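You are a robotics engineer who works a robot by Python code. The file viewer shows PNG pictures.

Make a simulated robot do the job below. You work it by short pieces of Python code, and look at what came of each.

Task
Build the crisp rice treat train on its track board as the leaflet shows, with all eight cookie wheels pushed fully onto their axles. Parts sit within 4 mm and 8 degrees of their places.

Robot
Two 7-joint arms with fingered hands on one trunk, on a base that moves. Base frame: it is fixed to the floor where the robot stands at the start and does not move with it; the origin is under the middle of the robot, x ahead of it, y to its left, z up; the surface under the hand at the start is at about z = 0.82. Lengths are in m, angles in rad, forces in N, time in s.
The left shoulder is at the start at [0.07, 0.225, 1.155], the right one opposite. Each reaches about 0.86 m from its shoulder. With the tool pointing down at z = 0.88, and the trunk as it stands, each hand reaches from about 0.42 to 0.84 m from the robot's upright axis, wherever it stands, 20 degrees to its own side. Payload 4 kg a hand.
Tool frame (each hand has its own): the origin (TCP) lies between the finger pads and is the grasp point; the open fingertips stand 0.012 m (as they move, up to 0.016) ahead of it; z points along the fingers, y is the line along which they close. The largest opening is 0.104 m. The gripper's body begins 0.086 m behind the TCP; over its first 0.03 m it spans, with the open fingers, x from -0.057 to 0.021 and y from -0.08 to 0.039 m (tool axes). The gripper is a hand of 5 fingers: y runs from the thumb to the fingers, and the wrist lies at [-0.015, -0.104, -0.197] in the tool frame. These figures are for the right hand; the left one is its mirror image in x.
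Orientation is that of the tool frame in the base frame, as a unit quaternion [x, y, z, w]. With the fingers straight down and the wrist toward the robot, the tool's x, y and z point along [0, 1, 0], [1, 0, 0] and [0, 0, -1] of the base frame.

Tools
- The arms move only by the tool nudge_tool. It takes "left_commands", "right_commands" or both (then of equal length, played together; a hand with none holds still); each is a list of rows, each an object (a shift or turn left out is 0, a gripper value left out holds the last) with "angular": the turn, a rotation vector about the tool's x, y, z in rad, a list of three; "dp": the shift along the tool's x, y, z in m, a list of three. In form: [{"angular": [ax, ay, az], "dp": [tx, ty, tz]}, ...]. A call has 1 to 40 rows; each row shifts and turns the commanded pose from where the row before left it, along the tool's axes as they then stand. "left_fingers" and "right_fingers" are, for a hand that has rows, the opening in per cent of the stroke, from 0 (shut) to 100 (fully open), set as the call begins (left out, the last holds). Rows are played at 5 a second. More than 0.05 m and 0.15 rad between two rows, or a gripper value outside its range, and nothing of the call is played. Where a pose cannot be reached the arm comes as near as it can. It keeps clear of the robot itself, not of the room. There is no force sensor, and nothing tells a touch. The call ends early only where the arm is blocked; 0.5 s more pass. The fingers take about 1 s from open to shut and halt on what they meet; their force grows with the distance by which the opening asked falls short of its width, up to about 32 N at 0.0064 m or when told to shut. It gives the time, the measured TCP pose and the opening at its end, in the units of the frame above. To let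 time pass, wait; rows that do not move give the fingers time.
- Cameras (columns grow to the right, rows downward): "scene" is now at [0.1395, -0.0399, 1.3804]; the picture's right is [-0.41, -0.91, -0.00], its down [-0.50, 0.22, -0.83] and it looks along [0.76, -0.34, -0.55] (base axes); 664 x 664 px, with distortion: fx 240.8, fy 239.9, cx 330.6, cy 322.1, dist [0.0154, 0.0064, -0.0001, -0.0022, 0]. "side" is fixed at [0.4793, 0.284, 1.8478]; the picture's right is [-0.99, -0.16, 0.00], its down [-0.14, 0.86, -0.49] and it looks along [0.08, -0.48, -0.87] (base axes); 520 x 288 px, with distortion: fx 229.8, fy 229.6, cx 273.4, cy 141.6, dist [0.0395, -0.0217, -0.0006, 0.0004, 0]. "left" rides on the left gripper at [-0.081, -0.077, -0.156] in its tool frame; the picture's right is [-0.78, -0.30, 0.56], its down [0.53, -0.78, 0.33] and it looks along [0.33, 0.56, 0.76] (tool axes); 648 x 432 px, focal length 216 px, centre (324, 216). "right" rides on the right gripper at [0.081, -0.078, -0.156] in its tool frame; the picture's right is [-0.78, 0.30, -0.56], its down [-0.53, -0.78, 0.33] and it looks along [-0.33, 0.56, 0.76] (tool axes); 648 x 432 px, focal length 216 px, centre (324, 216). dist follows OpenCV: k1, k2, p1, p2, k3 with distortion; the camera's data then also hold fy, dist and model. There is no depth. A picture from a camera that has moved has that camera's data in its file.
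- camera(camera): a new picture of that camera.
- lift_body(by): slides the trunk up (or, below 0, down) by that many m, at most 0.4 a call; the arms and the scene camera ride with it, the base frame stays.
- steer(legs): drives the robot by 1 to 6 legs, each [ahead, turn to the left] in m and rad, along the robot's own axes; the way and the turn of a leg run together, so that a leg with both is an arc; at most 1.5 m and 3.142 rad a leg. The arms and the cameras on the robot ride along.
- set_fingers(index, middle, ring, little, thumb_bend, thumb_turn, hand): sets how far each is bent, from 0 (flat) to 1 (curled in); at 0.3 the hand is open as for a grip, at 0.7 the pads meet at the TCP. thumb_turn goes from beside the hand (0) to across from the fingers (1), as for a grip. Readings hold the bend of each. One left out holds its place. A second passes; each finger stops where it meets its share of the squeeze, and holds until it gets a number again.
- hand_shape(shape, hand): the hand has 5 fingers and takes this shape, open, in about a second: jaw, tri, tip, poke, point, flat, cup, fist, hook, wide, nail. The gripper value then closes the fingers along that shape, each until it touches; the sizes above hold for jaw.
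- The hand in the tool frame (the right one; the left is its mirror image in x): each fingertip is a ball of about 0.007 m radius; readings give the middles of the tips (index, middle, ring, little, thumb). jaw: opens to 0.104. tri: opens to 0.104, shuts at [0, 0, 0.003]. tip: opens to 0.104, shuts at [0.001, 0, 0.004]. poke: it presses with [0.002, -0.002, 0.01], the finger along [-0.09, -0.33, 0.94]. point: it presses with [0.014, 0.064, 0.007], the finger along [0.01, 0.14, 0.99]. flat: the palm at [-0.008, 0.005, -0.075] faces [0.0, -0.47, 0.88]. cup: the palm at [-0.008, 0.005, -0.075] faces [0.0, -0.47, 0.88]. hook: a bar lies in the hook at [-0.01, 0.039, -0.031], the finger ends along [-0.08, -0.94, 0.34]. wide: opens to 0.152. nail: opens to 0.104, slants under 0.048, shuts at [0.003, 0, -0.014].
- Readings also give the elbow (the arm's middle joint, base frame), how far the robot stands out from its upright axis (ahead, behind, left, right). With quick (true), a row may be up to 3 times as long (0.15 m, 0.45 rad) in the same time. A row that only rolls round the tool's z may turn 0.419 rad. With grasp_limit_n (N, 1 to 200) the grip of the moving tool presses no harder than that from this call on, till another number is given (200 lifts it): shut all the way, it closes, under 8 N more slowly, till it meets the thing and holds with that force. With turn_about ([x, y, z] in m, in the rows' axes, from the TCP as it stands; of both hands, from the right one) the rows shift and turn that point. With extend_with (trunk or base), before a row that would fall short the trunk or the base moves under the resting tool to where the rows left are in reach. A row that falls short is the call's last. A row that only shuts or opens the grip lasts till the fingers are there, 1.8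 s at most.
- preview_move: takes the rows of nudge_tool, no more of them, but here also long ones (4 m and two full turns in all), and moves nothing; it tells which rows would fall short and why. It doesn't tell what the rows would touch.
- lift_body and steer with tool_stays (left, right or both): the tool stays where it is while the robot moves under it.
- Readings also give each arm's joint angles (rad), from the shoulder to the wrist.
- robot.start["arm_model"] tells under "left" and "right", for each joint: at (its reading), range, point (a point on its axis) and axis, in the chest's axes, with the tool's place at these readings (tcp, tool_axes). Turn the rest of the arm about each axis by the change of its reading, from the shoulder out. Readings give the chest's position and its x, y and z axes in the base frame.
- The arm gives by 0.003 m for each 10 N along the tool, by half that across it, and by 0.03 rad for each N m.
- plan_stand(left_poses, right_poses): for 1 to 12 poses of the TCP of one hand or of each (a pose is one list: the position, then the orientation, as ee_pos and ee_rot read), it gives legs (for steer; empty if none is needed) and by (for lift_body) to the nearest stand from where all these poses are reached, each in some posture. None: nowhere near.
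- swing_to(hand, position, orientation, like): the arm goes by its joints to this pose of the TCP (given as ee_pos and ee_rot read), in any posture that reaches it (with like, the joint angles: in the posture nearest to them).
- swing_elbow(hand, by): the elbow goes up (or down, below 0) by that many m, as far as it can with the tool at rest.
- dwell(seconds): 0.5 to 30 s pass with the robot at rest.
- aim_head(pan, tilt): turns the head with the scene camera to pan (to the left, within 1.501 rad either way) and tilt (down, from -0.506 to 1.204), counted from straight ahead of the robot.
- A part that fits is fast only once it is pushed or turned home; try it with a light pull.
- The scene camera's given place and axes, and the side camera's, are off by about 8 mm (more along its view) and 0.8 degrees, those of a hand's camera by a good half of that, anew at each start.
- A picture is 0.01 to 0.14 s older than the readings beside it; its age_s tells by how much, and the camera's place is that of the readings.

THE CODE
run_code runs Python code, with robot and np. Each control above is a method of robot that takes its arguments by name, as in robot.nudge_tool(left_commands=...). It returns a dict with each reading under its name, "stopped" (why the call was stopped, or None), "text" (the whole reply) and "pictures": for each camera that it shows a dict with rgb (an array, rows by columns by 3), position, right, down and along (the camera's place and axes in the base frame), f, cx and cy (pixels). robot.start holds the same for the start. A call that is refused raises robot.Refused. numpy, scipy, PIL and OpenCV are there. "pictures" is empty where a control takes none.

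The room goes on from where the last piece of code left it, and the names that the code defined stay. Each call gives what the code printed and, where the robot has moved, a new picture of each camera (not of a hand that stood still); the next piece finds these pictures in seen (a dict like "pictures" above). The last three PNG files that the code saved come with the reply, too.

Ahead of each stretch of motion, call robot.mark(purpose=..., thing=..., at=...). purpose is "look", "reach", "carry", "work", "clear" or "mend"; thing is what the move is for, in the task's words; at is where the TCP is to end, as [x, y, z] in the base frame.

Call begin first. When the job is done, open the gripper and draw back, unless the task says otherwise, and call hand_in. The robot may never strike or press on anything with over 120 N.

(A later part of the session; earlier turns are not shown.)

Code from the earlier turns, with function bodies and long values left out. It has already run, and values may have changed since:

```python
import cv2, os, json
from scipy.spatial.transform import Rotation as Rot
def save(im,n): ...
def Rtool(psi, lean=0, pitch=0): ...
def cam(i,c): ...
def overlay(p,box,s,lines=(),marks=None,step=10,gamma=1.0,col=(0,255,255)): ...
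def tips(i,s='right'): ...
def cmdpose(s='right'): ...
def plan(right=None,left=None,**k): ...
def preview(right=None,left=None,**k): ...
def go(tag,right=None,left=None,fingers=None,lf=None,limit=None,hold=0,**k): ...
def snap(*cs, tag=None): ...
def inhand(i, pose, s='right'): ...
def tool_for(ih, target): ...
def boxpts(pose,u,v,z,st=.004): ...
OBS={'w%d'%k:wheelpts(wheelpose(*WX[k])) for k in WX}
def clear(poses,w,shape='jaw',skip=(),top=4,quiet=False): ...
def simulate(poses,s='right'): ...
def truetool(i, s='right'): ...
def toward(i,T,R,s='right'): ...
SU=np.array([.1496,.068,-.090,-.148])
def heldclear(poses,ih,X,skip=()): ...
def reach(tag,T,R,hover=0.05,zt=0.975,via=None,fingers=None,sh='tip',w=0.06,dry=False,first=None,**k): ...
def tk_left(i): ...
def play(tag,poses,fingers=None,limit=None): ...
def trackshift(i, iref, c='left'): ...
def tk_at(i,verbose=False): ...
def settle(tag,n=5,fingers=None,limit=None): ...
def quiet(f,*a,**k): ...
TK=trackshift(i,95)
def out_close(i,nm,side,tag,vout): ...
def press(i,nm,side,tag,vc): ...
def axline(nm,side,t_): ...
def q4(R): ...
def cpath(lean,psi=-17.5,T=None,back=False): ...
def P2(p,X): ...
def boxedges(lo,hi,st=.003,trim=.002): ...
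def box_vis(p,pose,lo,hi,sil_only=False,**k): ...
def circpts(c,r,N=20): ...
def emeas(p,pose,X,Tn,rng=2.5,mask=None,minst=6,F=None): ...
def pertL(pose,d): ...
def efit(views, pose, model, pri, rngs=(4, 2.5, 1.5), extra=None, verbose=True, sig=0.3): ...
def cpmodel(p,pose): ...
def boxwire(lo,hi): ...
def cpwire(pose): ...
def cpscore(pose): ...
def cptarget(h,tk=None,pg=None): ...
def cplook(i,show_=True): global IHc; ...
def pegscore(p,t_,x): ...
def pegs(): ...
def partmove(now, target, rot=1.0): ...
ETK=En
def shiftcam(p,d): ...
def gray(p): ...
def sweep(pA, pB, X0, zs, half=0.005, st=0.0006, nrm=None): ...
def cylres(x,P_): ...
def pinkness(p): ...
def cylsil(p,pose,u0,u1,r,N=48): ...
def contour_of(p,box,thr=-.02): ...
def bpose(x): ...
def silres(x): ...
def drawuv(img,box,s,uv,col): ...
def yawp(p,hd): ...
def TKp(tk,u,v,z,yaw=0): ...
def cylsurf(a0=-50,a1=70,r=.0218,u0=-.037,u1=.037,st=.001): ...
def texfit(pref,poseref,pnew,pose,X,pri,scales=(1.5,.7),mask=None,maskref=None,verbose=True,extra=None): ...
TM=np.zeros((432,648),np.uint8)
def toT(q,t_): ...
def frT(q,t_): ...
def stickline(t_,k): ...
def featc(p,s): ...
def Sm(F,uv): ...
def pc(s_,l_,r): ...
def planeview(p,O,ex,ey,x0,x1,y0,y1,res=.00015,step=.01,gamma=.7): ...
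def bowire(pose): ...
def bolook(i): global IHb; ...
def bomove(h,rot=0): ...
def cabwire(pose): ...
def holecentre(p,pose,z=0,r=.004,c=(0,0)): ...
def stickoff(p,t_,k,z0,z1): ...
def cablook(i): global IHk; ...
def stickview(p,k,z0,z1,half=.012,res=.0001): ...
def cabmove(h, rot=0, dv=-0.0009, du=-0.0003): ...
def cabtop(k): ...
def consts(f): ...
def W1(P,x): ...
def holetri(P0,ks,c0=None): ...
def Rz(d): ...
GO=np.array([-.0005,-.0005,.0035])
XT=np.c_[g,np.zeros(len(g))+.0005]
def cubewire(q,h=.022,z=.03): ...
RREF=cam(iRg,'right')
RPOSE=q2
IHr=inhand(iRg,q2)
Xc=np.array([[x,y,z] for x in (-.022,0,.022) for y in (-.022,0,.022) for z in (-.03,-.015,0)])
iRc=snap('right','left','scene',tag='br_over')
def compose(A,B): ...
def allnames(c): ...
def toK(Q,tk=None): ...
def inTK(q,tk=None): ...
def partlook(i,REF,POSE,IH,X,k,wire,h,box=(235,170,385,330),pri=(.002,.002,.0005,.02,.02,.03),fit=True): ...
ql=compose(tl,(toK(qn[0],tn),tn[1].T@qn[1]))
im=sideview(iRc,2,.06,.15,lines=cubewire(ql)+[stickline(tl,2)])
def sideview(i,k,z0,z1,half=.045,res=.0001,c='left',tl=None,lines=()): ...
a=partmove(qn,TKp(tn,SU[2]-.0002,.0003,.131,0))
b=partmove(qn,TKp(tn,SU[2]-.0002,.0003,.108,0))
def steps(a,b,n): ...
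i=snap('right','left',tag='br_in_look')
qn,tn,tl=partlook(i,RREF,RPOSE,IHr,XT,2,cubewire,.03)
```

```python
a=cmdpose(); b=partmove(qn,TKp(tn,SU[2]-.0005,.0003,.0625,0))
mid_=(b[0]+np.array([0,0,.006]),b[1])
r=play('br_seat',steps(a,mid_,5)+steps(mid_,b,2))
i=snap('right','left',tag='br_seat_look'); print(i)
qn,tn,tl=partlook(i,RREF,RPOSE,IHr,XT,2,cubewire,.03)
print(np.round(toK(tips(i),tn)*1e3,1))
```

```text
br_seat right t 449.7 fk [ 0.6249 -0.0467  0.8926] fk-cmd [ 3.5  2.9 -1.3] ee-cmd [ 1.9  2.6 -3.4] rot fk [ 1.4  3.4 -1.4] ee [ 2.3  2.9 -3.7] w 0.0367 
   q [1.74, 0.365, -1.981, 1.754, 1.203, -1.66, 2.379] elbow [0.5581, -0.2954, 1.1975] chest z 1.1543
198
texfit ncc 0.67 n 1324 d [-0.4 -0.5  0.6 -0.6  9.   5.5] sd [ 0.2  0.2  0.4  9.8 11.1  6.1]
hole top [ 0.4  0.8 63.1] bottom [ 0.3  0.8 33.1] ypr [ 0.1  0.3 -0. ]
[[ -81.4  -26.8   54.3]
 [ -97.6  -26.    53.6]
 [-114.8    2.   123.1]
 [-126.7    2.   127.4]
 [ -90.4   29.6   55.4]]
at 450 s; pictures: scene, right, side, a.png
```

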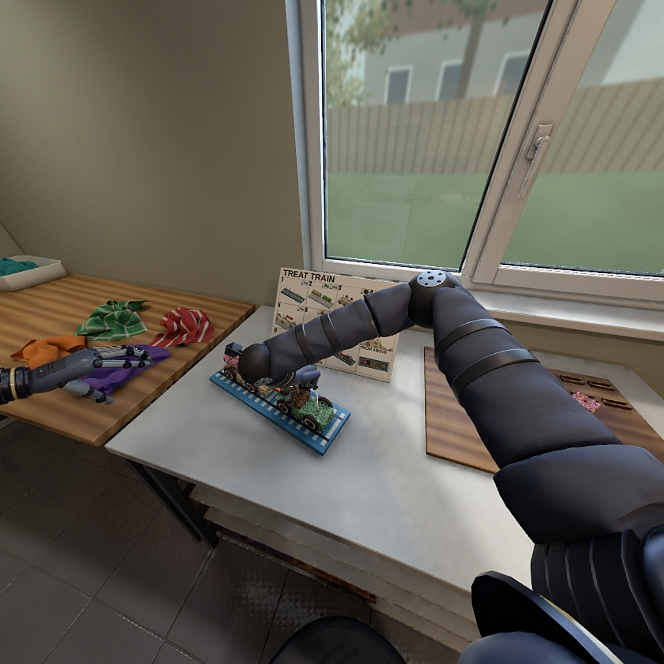

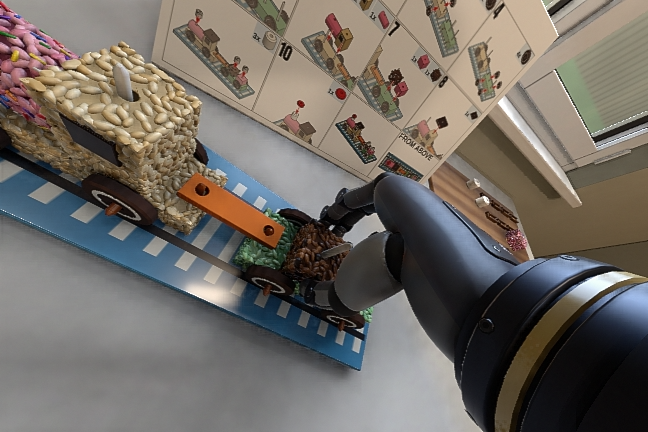

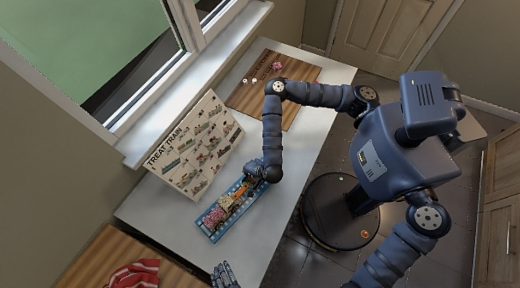

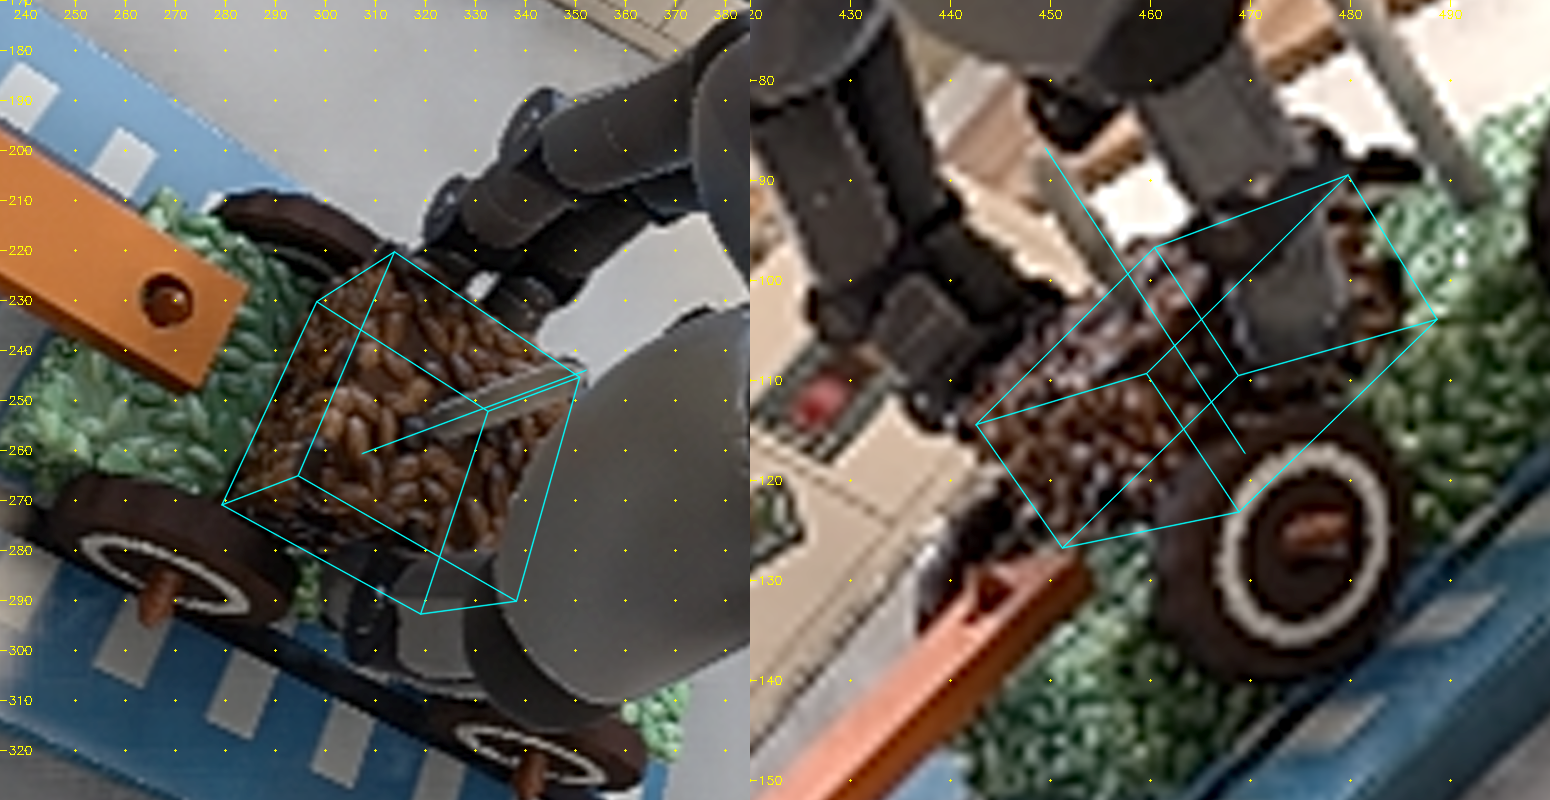

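```python
c,Rc=cmdpose()
robot.mark(purpose='clear',thing='brown cube',at=[float(c[0]),float(c[1]),float(c[2]+.07)])
r=settle('br_open',8,fingers=62)
i=snap('right','left',tag='br_open_look'); print(i)
print(np.round(toK(tips(i),tn)*1e3,1))
p=cam(i,'right'); q3,n_=texfit(cam(i-2,'right'),qn,p,qn,XT,(.002,.002,.002,.01,.01,.05),scales=(1.4,.8),mask=TM,maskref=TM)
t_=tk_at(i); print(np.round(toK(q3[0],t_)*1e3,1),np.round(Rot.from_matrix(t_[1].T@q3[1]).as_euler('ZYX',degrees=True),1))
save(overlay(p,(235,170,385,330),5,lines=cubewire(q3),gamma=.8),'a.png')
```

```text
br_open t 452.3 w 0.0656 tips [[0.0081, 0.0389, 0.0049], [0.0005, -0.0398, 0.0028]] [0.45, 0.45, 0.95, 0.96, 0.45, 0.99]
199
[[ -80.2  -40.7   53.3]
 [ -97.2  -41.7   54.1]
 [-115.     4.8  113.5]
 [-126.8    6.3  120. ]
 [ -89.4   37.8   55.1]]
texfit ncc 0.22 n 1281 d [  -3.1    4.9    6.    -3.5   -6.2 -143.4] sd [0.3 0.3 0.6 8.3 8.7 6.9]
[-92.9   6.3  68.9] [-8.  -0.1 -0.2]
at 452 s; pictures: scene, right, side, a.png
```

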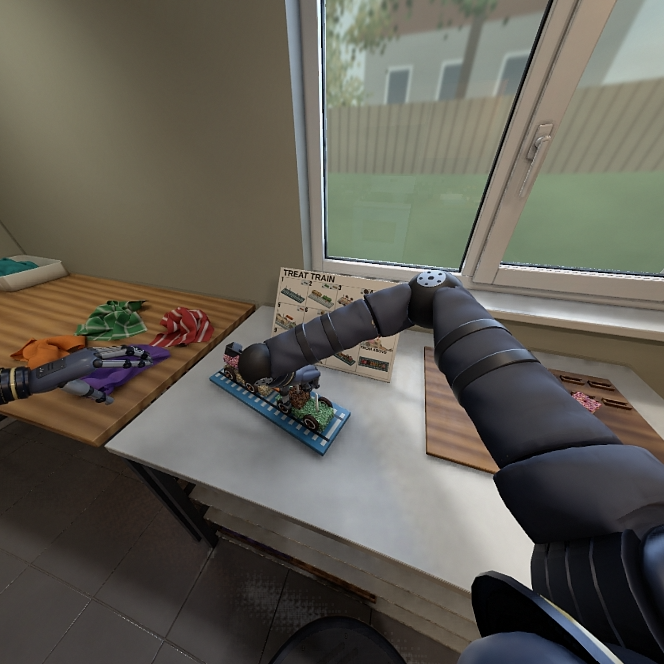

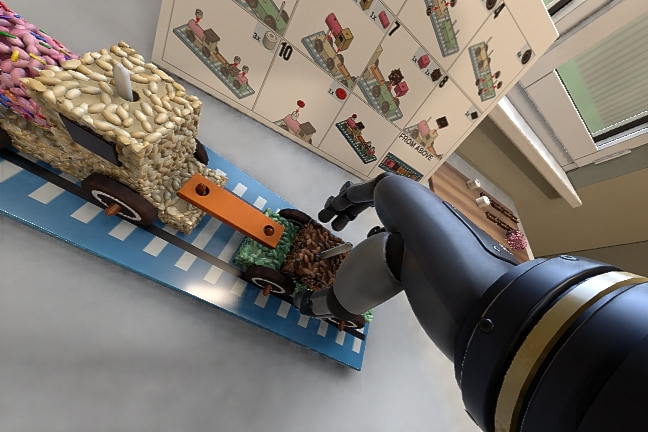

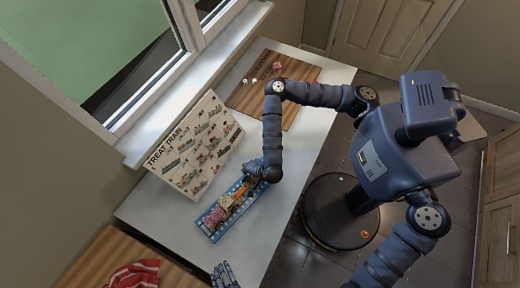

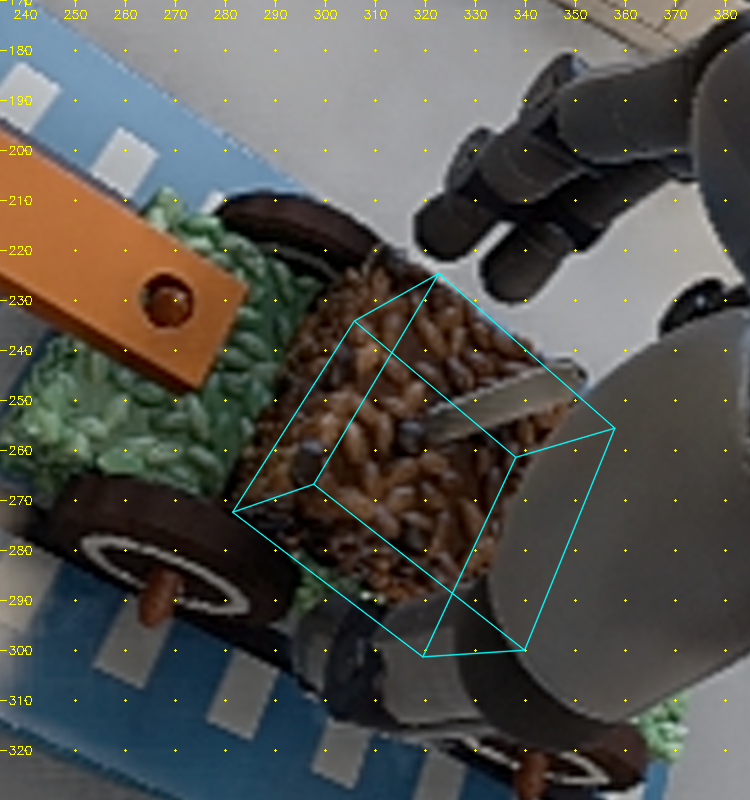

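```python
p=cam(199,'right'); q3,n_=texfit(cam(198,'right'),qn,p,qn,XT,(.002,.002,.002,.01,.01,.05),scales=(1.4,.8),mask=TM,maskref=TM)
t_=tk_at(199); print(np.round(toK(q3[0],t_)*1e3,1),np.round(Rot.from_matrix(t_[1].T@q3[1]).as_euler('ZYX',degrees=True),1))
print(trackshift(199,98))
OBS['brown_on']=boxpts(TKp(TK,SU[2],0,0,0),(-.022,.022),(-.022,.022),(.033,.063))
PK1=(np.array([.6289,-.787,.8592]),Rz(26))
Rp=Rtool(-64); TPk=PK1[0]+np.array([0,0,-.007])-Rp@GO
c,Rc=cmdpose()
first=(c+np.array([0,0,.06]),Rc)
via=[(np.array([.625,-.16,1.0]),Rtool(-36)),(np.array([.635,-.40,1.0]),Rtool(-48)),(np.array([.63,-.66,.965]),Rtool(-60))]
reach('pk_reach',TPk-np.array([.003,.002,-.002]),Rp,hover=.055,first=first,via=via,sh='tri',w=.066,dry=True)
```

```text
texfit ncc 0.92 n 1281 d [ 0.7  0.  -0.2 -0.5  0.5  2.2] sd [0.2 0.3 0.5 7.6 8.4 5.7]
[-89.2   1.5  62.7] [ 0.3  0.3 -0. ]
board du 0.0 dv 0.1 mm yaw 0.01 deg ncc 0.95
(array([0.6725, 0.0274, 0.8341]), array([[ 0.5512, -0.8344,  0.    ],
       [ 0.8344,  0.5512,  0.    ],
       [ 0.    ,  0.    ,  1.    ]]))
Traceback (most recent call last):
  File "code59", line 6, in reach
    pl=plan(wp,blend=0.025,**k)['right']; print(len(pl),'rows'); m=clear(pl[1:],w,sh); simulate(pl)
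       ~~~~^^^^^^^^^^^^^^^^^^^^
  File "code25", line 33, in plan
    n=k.pop('n',None) or max(len(path(cmdpose(s),w,**k)) for s,w in A.items())
                         ~~~^^^^^^^^^^^^^^^^^^^^^^^^^^^^^^^^^^^^^^^^^^^^^^^^^^
  File "code25", line 33, in <genexpr>
    n=k.pop('n',None) or max(len(path(cmdpose(s),w,**k)) for s,w in A.items())
                                 ~~~~^^^^^^^^^^^^^^^^^^
  File "code25", line 14, in path
    Ps=[np.array(start[0])]+[np.array(p,float) for p,_ in wps]; Rs=Rot.from_matrix([start[1]]+[R for _,R in wps])
                                                   ^^^
ValueError: too many values to unpack (expected 2)
at 452 s; pictures: none, as the robot has not moved
```

```python
reach('pk_reach',TPk-np.array([.003,.002,-.002]),Rp,hover=.055,first=[first],via=via,sh='tri',w=.066,dry=True)
```

```text
22 rows
clear mm [('s2', 27.2, 14), ('brown_on', 29.4, 14), ('s3', 35.6, 14), ('pink', 42.8, 14)]
ik err 0.0000 margin 0.11 [ 1.07  1.95 -1.46  1.46  1.14 -0.97  1.32] elbow z 1.21
not played
at 452 s; pictures: none, as the robot has not moved
```

```python
robot.mark(purpose='reach',thing='pink cube',at=[float(x) for x in TPk])
reach('pk_reach',TPk-np.array([.003,.002,-.002]),Rp,hover=.055,first=[first],via=via,sh='tri',w=.066)
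iPh=snap('right','left','scene',tag='pk_hover'); print(iPh)
p=cam(iPh,'right')
qp,n_=texfit(cam(192,'right'),PK1,p,PK1,XT,(.003,.003,.0007,.005,.005,.01),scales=(1.5,.7),mask=TM,maskref=TM)
print(qp[0],holecentre(p,qp))
a=overlay(p,(235,170,385,330),5,lines=cubewire(qp),gamma=.8)
pL=cam(iPh,'left'); tl=quiet(tk_left,iPh)
b=overlay(pL,(420,70,520,170),8,lines=cubewire(TKp(tl,SU[2],0,.063,0)),gamma=.8)
save(np.hstack([a,b]),'a.png')
```

```text
22 rows
clear mm [('s2', 27.2, 14), ('brown_on', 29.4, 14), ('s3', 35.6, 14), ('pink', 42.8, 14)]
ik err 0.0000 margin 0.11 [ 1.07  1.95 -1.46  1.46  1.14 -0.97  1.32] elbow z 1.21
pk_reach right t 457.2 fk [ 0.6285 -0.7882  0.9124] fk-cmd [ 2.   1.4 -0.3] ee-cmd [ 1.   0.9 -2.5] rot fk [-1.4  2.7  5.2] ee [-0.9  3.9  4.2] w 0.0656 
   q [2.154, 2.016, -1.96, 1.456, 0.766, -1.339, 1.031] elbow [0.2638, -0.6471, 1.0769] chest z 1.1544
200
texfit ncc 0.83 n 1521 d [-0.6 -0.4  0.3 -0.8 -0.2  2.6] sd [0.2 0.2 0.5 4.8 4.8 5.2]
[ 0.6285 -0.7876  0.8595] (array([0.0002, 0.0004]), np.float64(0.0038446923207801284), 24)
at 457 s; pictures: scene, right, side, a.png
```

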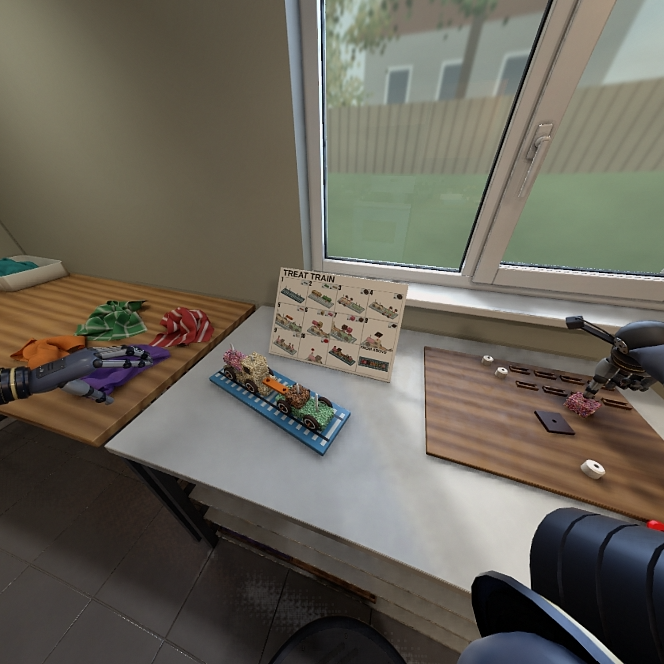

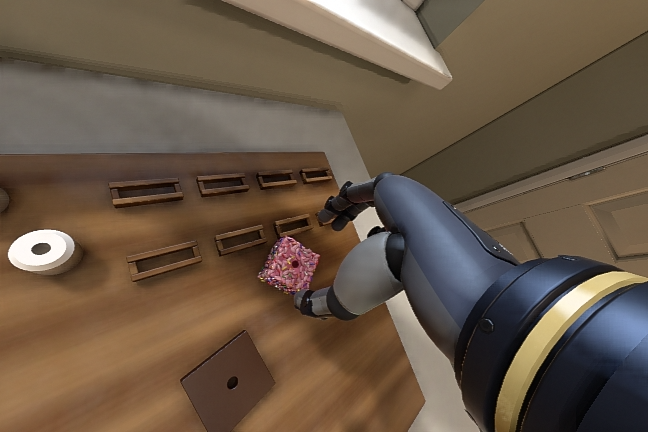

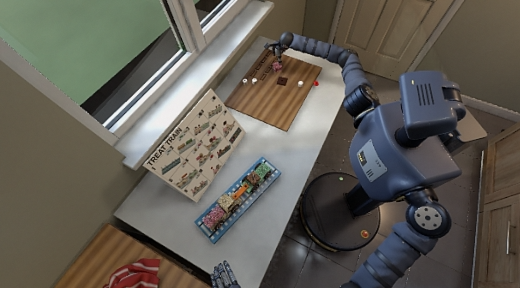

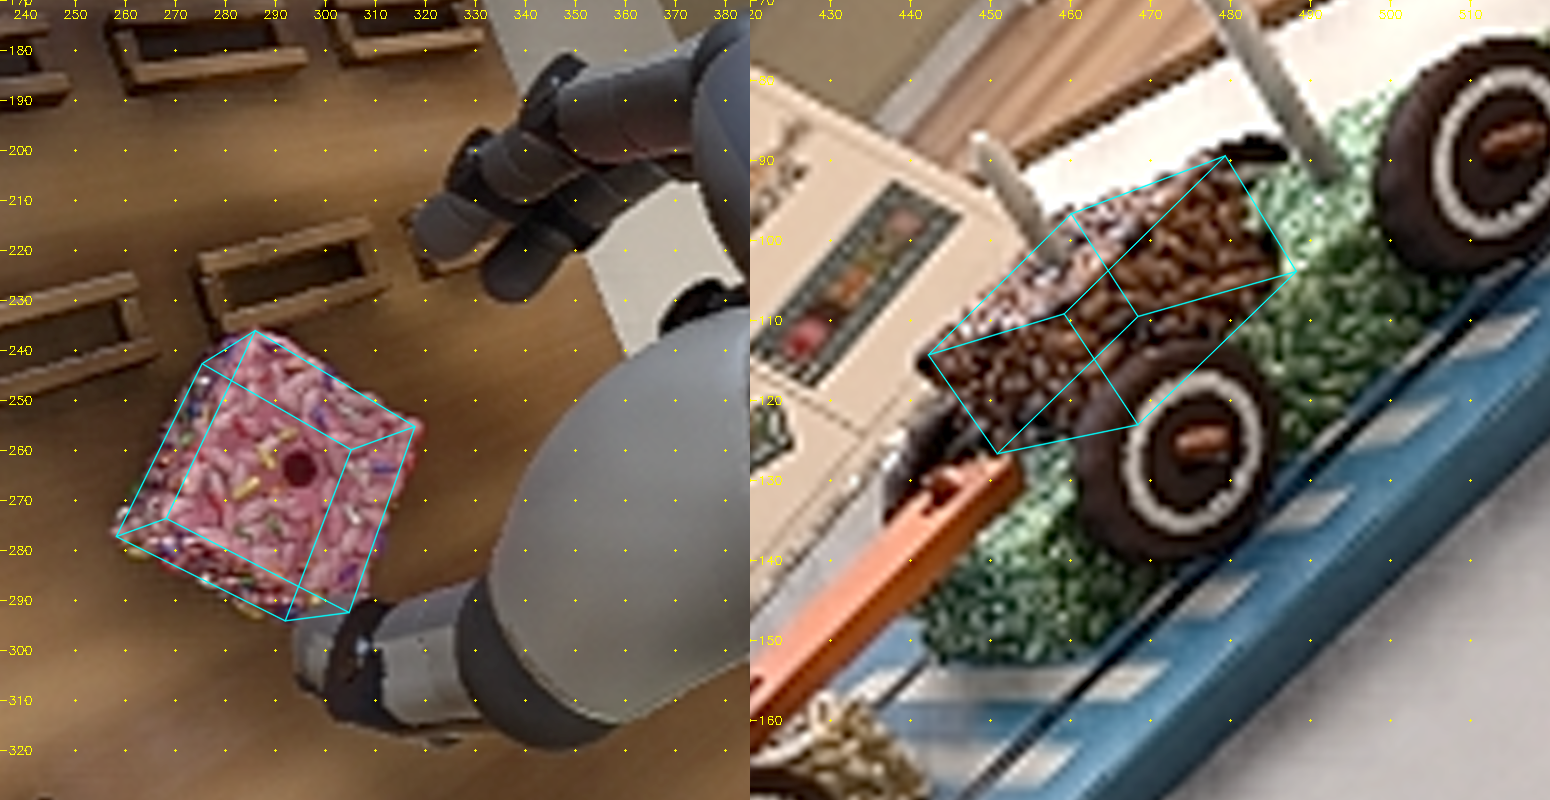

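```python
Rp=Rtool(26.1-90+1.0)
TPk=qp[0]+np.array([0,0,-.0052])-Rp@np.array([-.0003,-.0015,.0035])
tg=toward(iPh,TPk,Rp)
r=go('pk_down',right=[tg])
iPd=snap('right',tag='pk_down_look'); print(iPd)
p=cam(iPd,'right')
qp1,n_=texfit(cam(iPh,'right'),qp,p,qp,XT,(.002,.002,.001,.005,.005,.01),scales=(1.5,.7),mask=TM,maskref=TM)
print(qp1[0],holecentre(p,qp1))
print(np.round((tips(iPd)-qp1[0])@qp1[1]*1e3,1))
save(overlay(p,(235,170,385,330),5,lines=cubewire(qp1)),'a.png')
```

```text
pk_down right t 458.1 fk [ 0.6296 -0.7884  0.8567] fk-cmd [ 3.3  1.6 -1.3] ee-cmd [ 2.6  1.9 -2.1] rot fk [-2.8 -4.1 -0.6] ee [-0.  -3.2 -1.6] w 0.0656 
   q [2.175, 2.025, -2.126, 1.414, 0.752, -1.192, 1.108] elbow [0.2624, -0.6428, 1.0709] chest z 1.1526
201
texfit ncc 0.82 n 1327 d [-0.4  1.4  0.4  0.6 -0.2 -4.9] sd [0.3 0.3 0.5 4.7 4.7 5.1]
[ 0.6276 -0.7865  0.8599] (array([0.0004, 0.0004]), np.float64(0.003832924906966023), 24)
[[  9.7 -41.3  -7.9]
 [ -7.3 -42.2  -7.1]
 [-24.8   4.4  52.3]
 [-36.6   5.9  58.8]
 [  0.9  37.2  -6.1]]
at 458 s; pictures: scene, right, side, a.png
```

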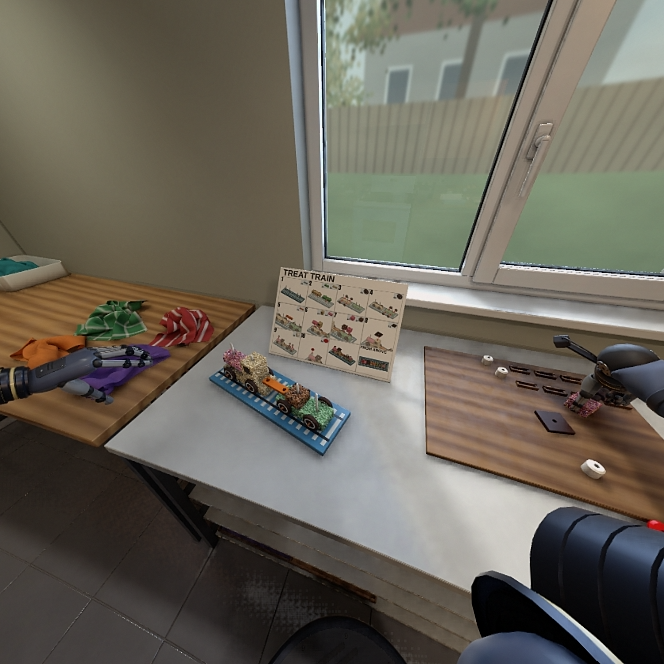

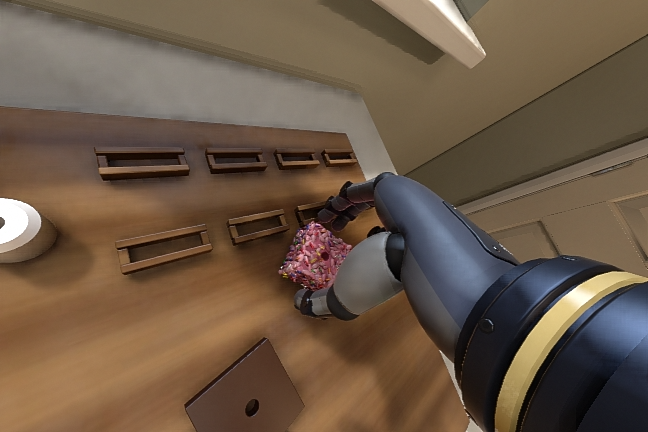

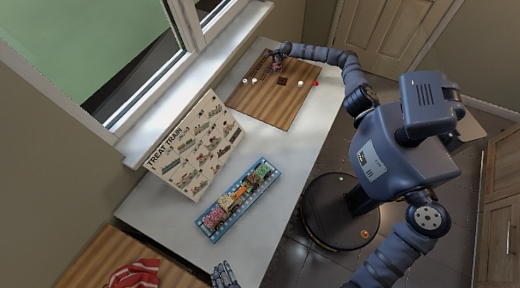

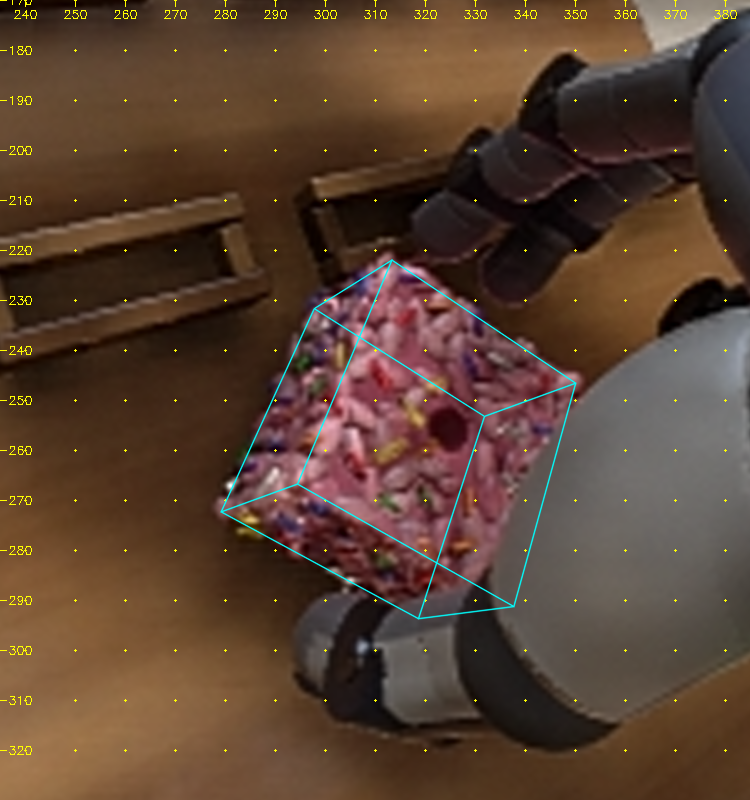

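```python
c,Rc=cmdpose()
r=go('pk_grip',right=[(c+np.array([0,0,.0005]),Rc)],fingers=0,limit=14,hold=4)
r=settle('pk_grip_s',3)
iPg=snap('right',tag='pk_grip_look'); print(iPg)
p=cam(iPg,'right')
qp1=(qp1[0]+qp1[1]@np.array([.0004,.0004,0]),qp1[1])
qp2,n_=texfit(cam(iPd,'right'),qp1,p,qp1,XT,(.003,.003,.0003,.01,.01,.05),scales=(1.5,.7),mask=TM,maskref=TM)
print(qp2[0],holecentre(p,qp2))
print(np.round((tips(iPg)-qp2[0])@qp2[1]*1e3,1))
save(overlay(p,(235,170,385,330),5,lines=cubewire(qp2)),'a.png')
PREF=p; PPOSE=qp2; IHp=inhand(iPg,qp2); print(IHp)
Tt,Rt=tool_for(IHp,TKp(TK,SU[3],0,.097+.012+.030,0))
c,Rc=cmdpose(); Th=Tt-np.array([.004,.002,-.002])
wp=[(c+np.array([0,0,.05]),Rc),(np.array([.625,-.70,.965]),Rtool(-61)),(np.array([.61,-.40,1.0]),Rtool(-46)),(Th+np.array([-.002,-.03,.025]),Rt),(Th,Rt)]
P_=plan(right=wp,blend=.03)['right']; OBS.pop('pink',None)
clear(P_,.044,'tri'); heldclear(P_[3:],IHp,Xc); simulate(P_)
o=preview(right=wp,blend=.03)
```

```text
pk_grip right t 460.2 fk [ 0.6289 -0.7882  0.8564] fk-cmd [ 2.6  1.8 -2.2] ee-cmd [ 2.5  2.  -2.4] rot fk [-2.1 -2.5 -1.5] ee [-0.  -3.2 -1.6] w 0.0406 
   q [2.175, 2.026, -2.126, 1.415, 0.752, -1.194, 1.108] elbow [0.2624, -0.6428, 1.0709] chest z 1.1526
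pk_grip_s t 460.9 w 0.0406 tips [[0.0092, 0.0259, 0.0034], [-0.0004, -0.03, 0.0025]] [0.56, 0.56, 1.0, 1.0, 0.55, 1.0]
203
texfit ncc 0.79 n 1309 d [-0.1 -0.5  0.1  4.8 -3.1  0.1] sd [0.1 0.1 0.3 7.  7.8 4.7]
[ 0.6279 -0.7865  0.86  ] (array([-0.0001, -0.0001]), np.float64(0.0037175162378974068), 24)
[[  9.7 -27.8  -6.8]
 [ -7.1 -27.8  -7.1]
 [-25.    3.1  60.9]
 [-37.6   4.6  66.9]
 [ -0.7  28.   -6.4]]
(array([-0.0001, -0.002 , -0.0037]), array([[ 0.9999,  0.0147,  0.0007],
       [ 0.0147, -0.9999,  0.0075],
       [ 0.0009, -0.0075, -1.    ]]))
clear mm [('s3', 35.5, 14), ('roof', 44.9, 14), ('s2', 60.2, 2), ('brown_on', 69.0, 2)]
held clear mm [('s3', 13.9), ('s2', 39.6), ('brown_on', 51.2), ('on_gR1', 64.4)]
ik err 0.0072 margin 0.00 [ 1.99  0.5  -2.    2.02  1.39 -1.72  2.43] elbow z 1.27
20 rows: every row is in reach
right fingertips at the last pose, as now bent (base frame): [[0.619, -0.104, 0.965], [0.61, -0.119, 0.965], [0.574, -0.116, 1.034], [0.567, -0.126, 1.04], [0.567, -0.082, 0.966]]
at 461 s; pictures: scene, right, side, a.png
```

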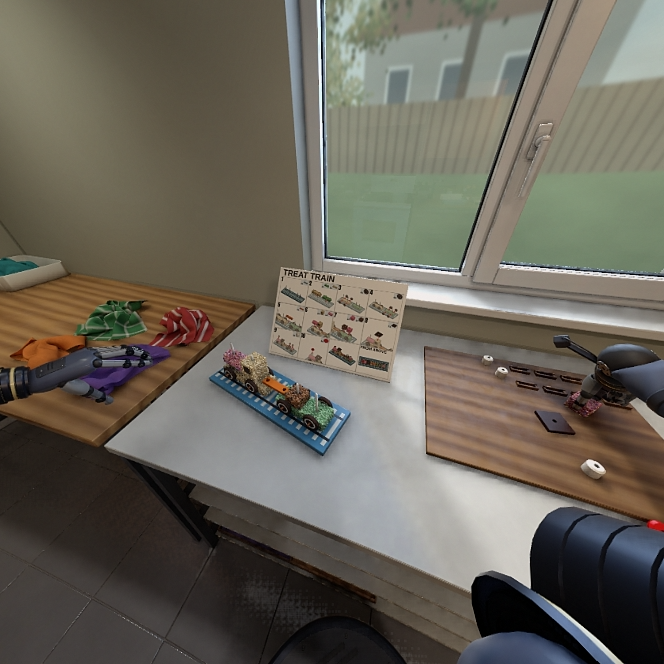

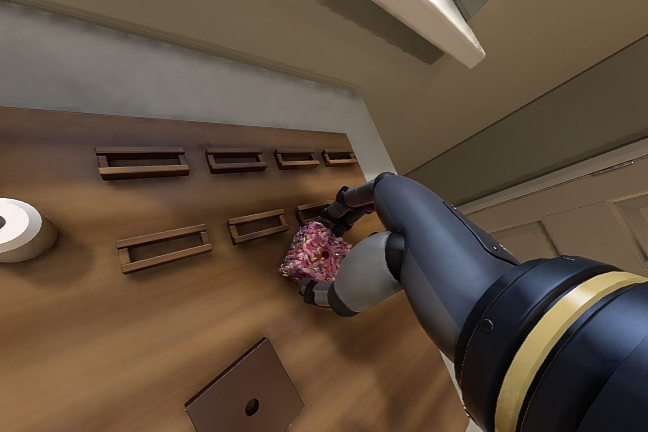

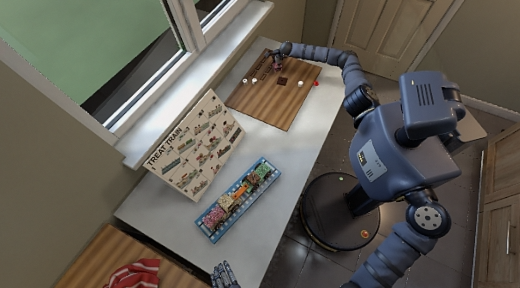

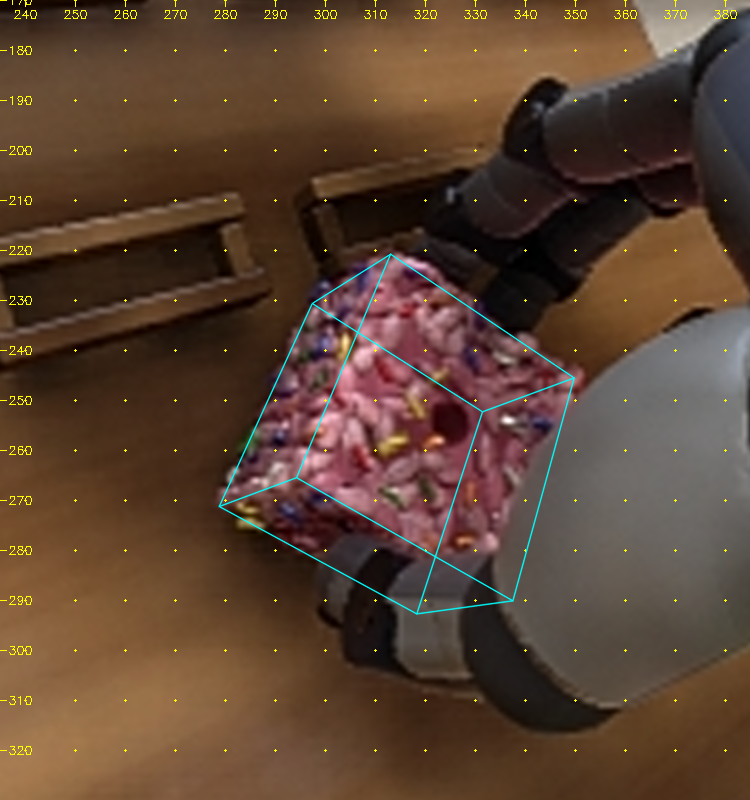

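```python
robot.mark(purpose='carry',thing='pink cube',at=[float(x) for x in tool_for(IHp,TKp(TK,SU[3],0,.063,0))[0]])
r=go('pk_carry',right=wp,blend=.03)
iPc=snap('right','left','scene',tag='pk_over'); print(iPc)
qn,tn,tl=partlook(iPc,PREF,PPOSE,IHp,XT,3,cubewire,.03)
ql=compose(tl,(toK(qn[0],tn),tn[1].T@qn[1]))
save(sideview(iPc,3,.06,.15,lines=cubewire(ql)+[stickline(tl,3)]),'b.png')
```

```text
pk_carry right t 465.4 fk [ 0.5916 -0.0987  0.9679] fk-cmd [ 4.   0.6 -3.6] ee-cmd [ 5.5  1.1 -3.9] rot fk [ 0.6  0.5 -3. ] ee [ 1.8  1.3 -2.7] w 0.0402 
   q [1.963, 0.503, -1.981, 2.005, 1.365, -1.73, 2.417] elbow [0.5482, -0.3457, 1.2598] chest z 1.1533
204
texfit ncc 0.69 n 1325 d [  0.3  -0.4   0.7   4.    5.4 -29.6] sd [ 0.2  0.2  0.4  9.8 11.   6.5]
hole top [ -1.1  -1.5 137.7] bottom [ -1.3  -1.3 107.7] ypr [-1.9  0.4  0.3]
ex in track [-0.76  0.65  0.  ]
at 465 s; pictures: scene, right, side, a.png, b.png
```

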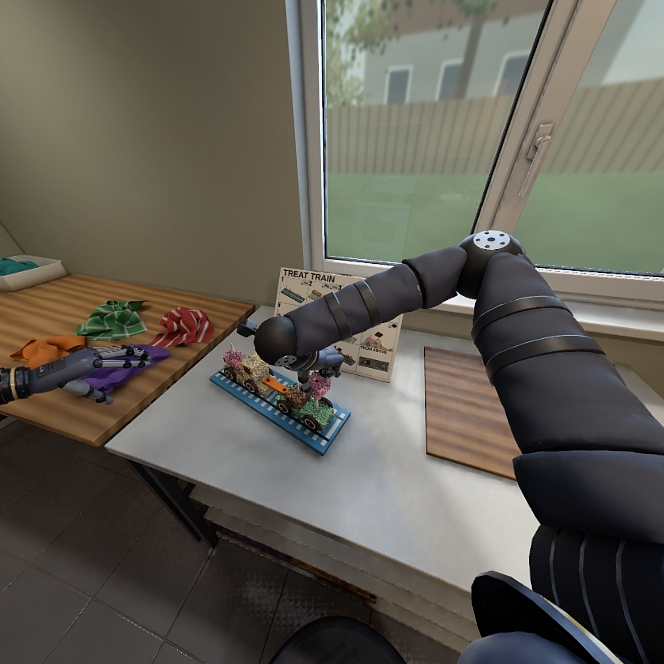

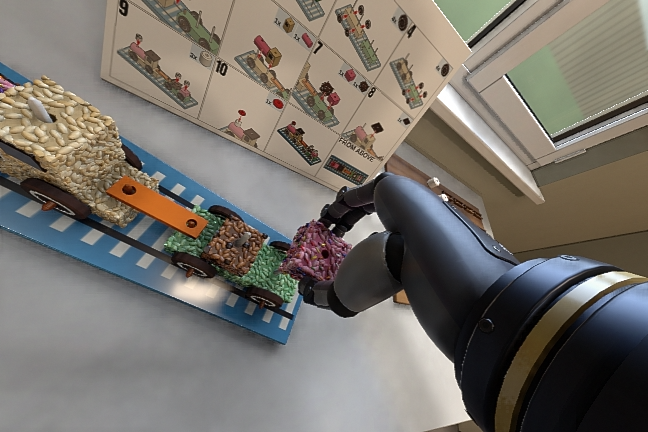

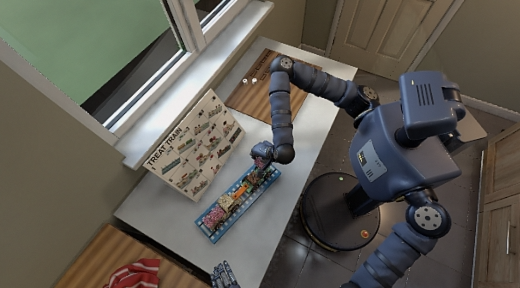

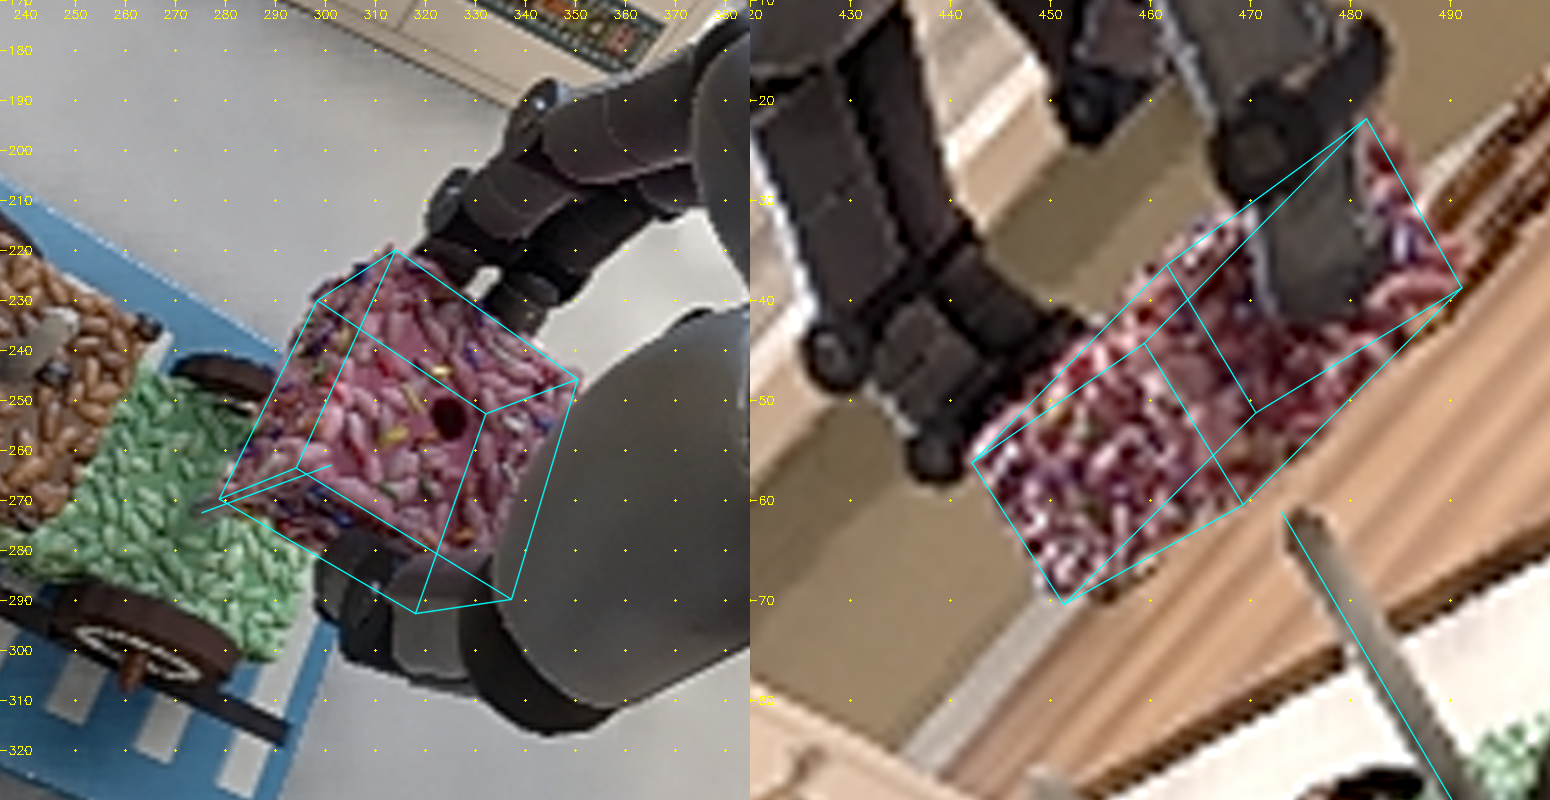

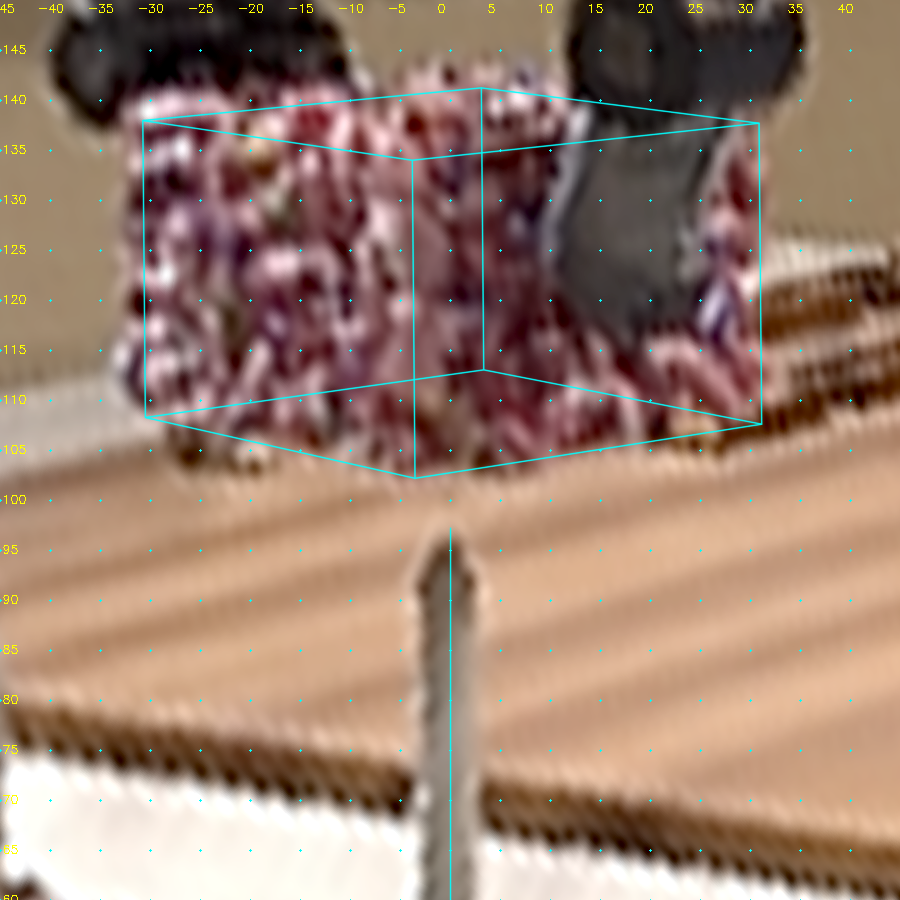

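```python
a=partmove(qn,TKp(tn,SU[3]+.0001,.0001,.131,0)); b=partmove(qn,TKp(tn,SU[3]+.0001,.0001,.108,0))
r=play('pk_in',[a]+steps(a,b,4))
i=snap('right','left',tag='pk_in_look'); print(i)
qn,tn,tl=partlook(i,PREF,PPOSE,IHp,XT,3,cubewire,.03)
print(np.round(toK(tips(i),tn)*1e3,1))
```

```text
pk_in right t 466.8 fk [ 0.5899 -0.0954  0.9386] fk-cmd [ 2.9  2.2 -3.2] ee-cmd [ 4.4  2.1 -2.4] rot fk [-0.   0.7  3. ] ee [-0.1  0.8  1.2] w 0.0395 
   q [1.92, 0.485, -2.026, 2.019, 1.295, -1.681, 2.443] elbow [0.5516, -0.3366, 1.2497] chest z 1.1528
205
texfit ncc 0.70 n 1325 d [ -0.2  -0.3   0.5  -2.3   7.4 -21.3] sd [ 0.2  0.2  0.4 10.  11.2  6.6]
hole top [ -0.3   1.1 108.9] bottom [-0.3  0.9 78.9] ypr [ 0.6  0.1 -0.4]
[[-139.   -26.6  100.8]
 [-155.9  -25.8  100.7]
 [-173.1    3.6  170.7]
 [-186.2    5.   175.1]
 [-148.7   29.5  102.3]]
at 467 s; pictures: scene, right, side, a.png
```

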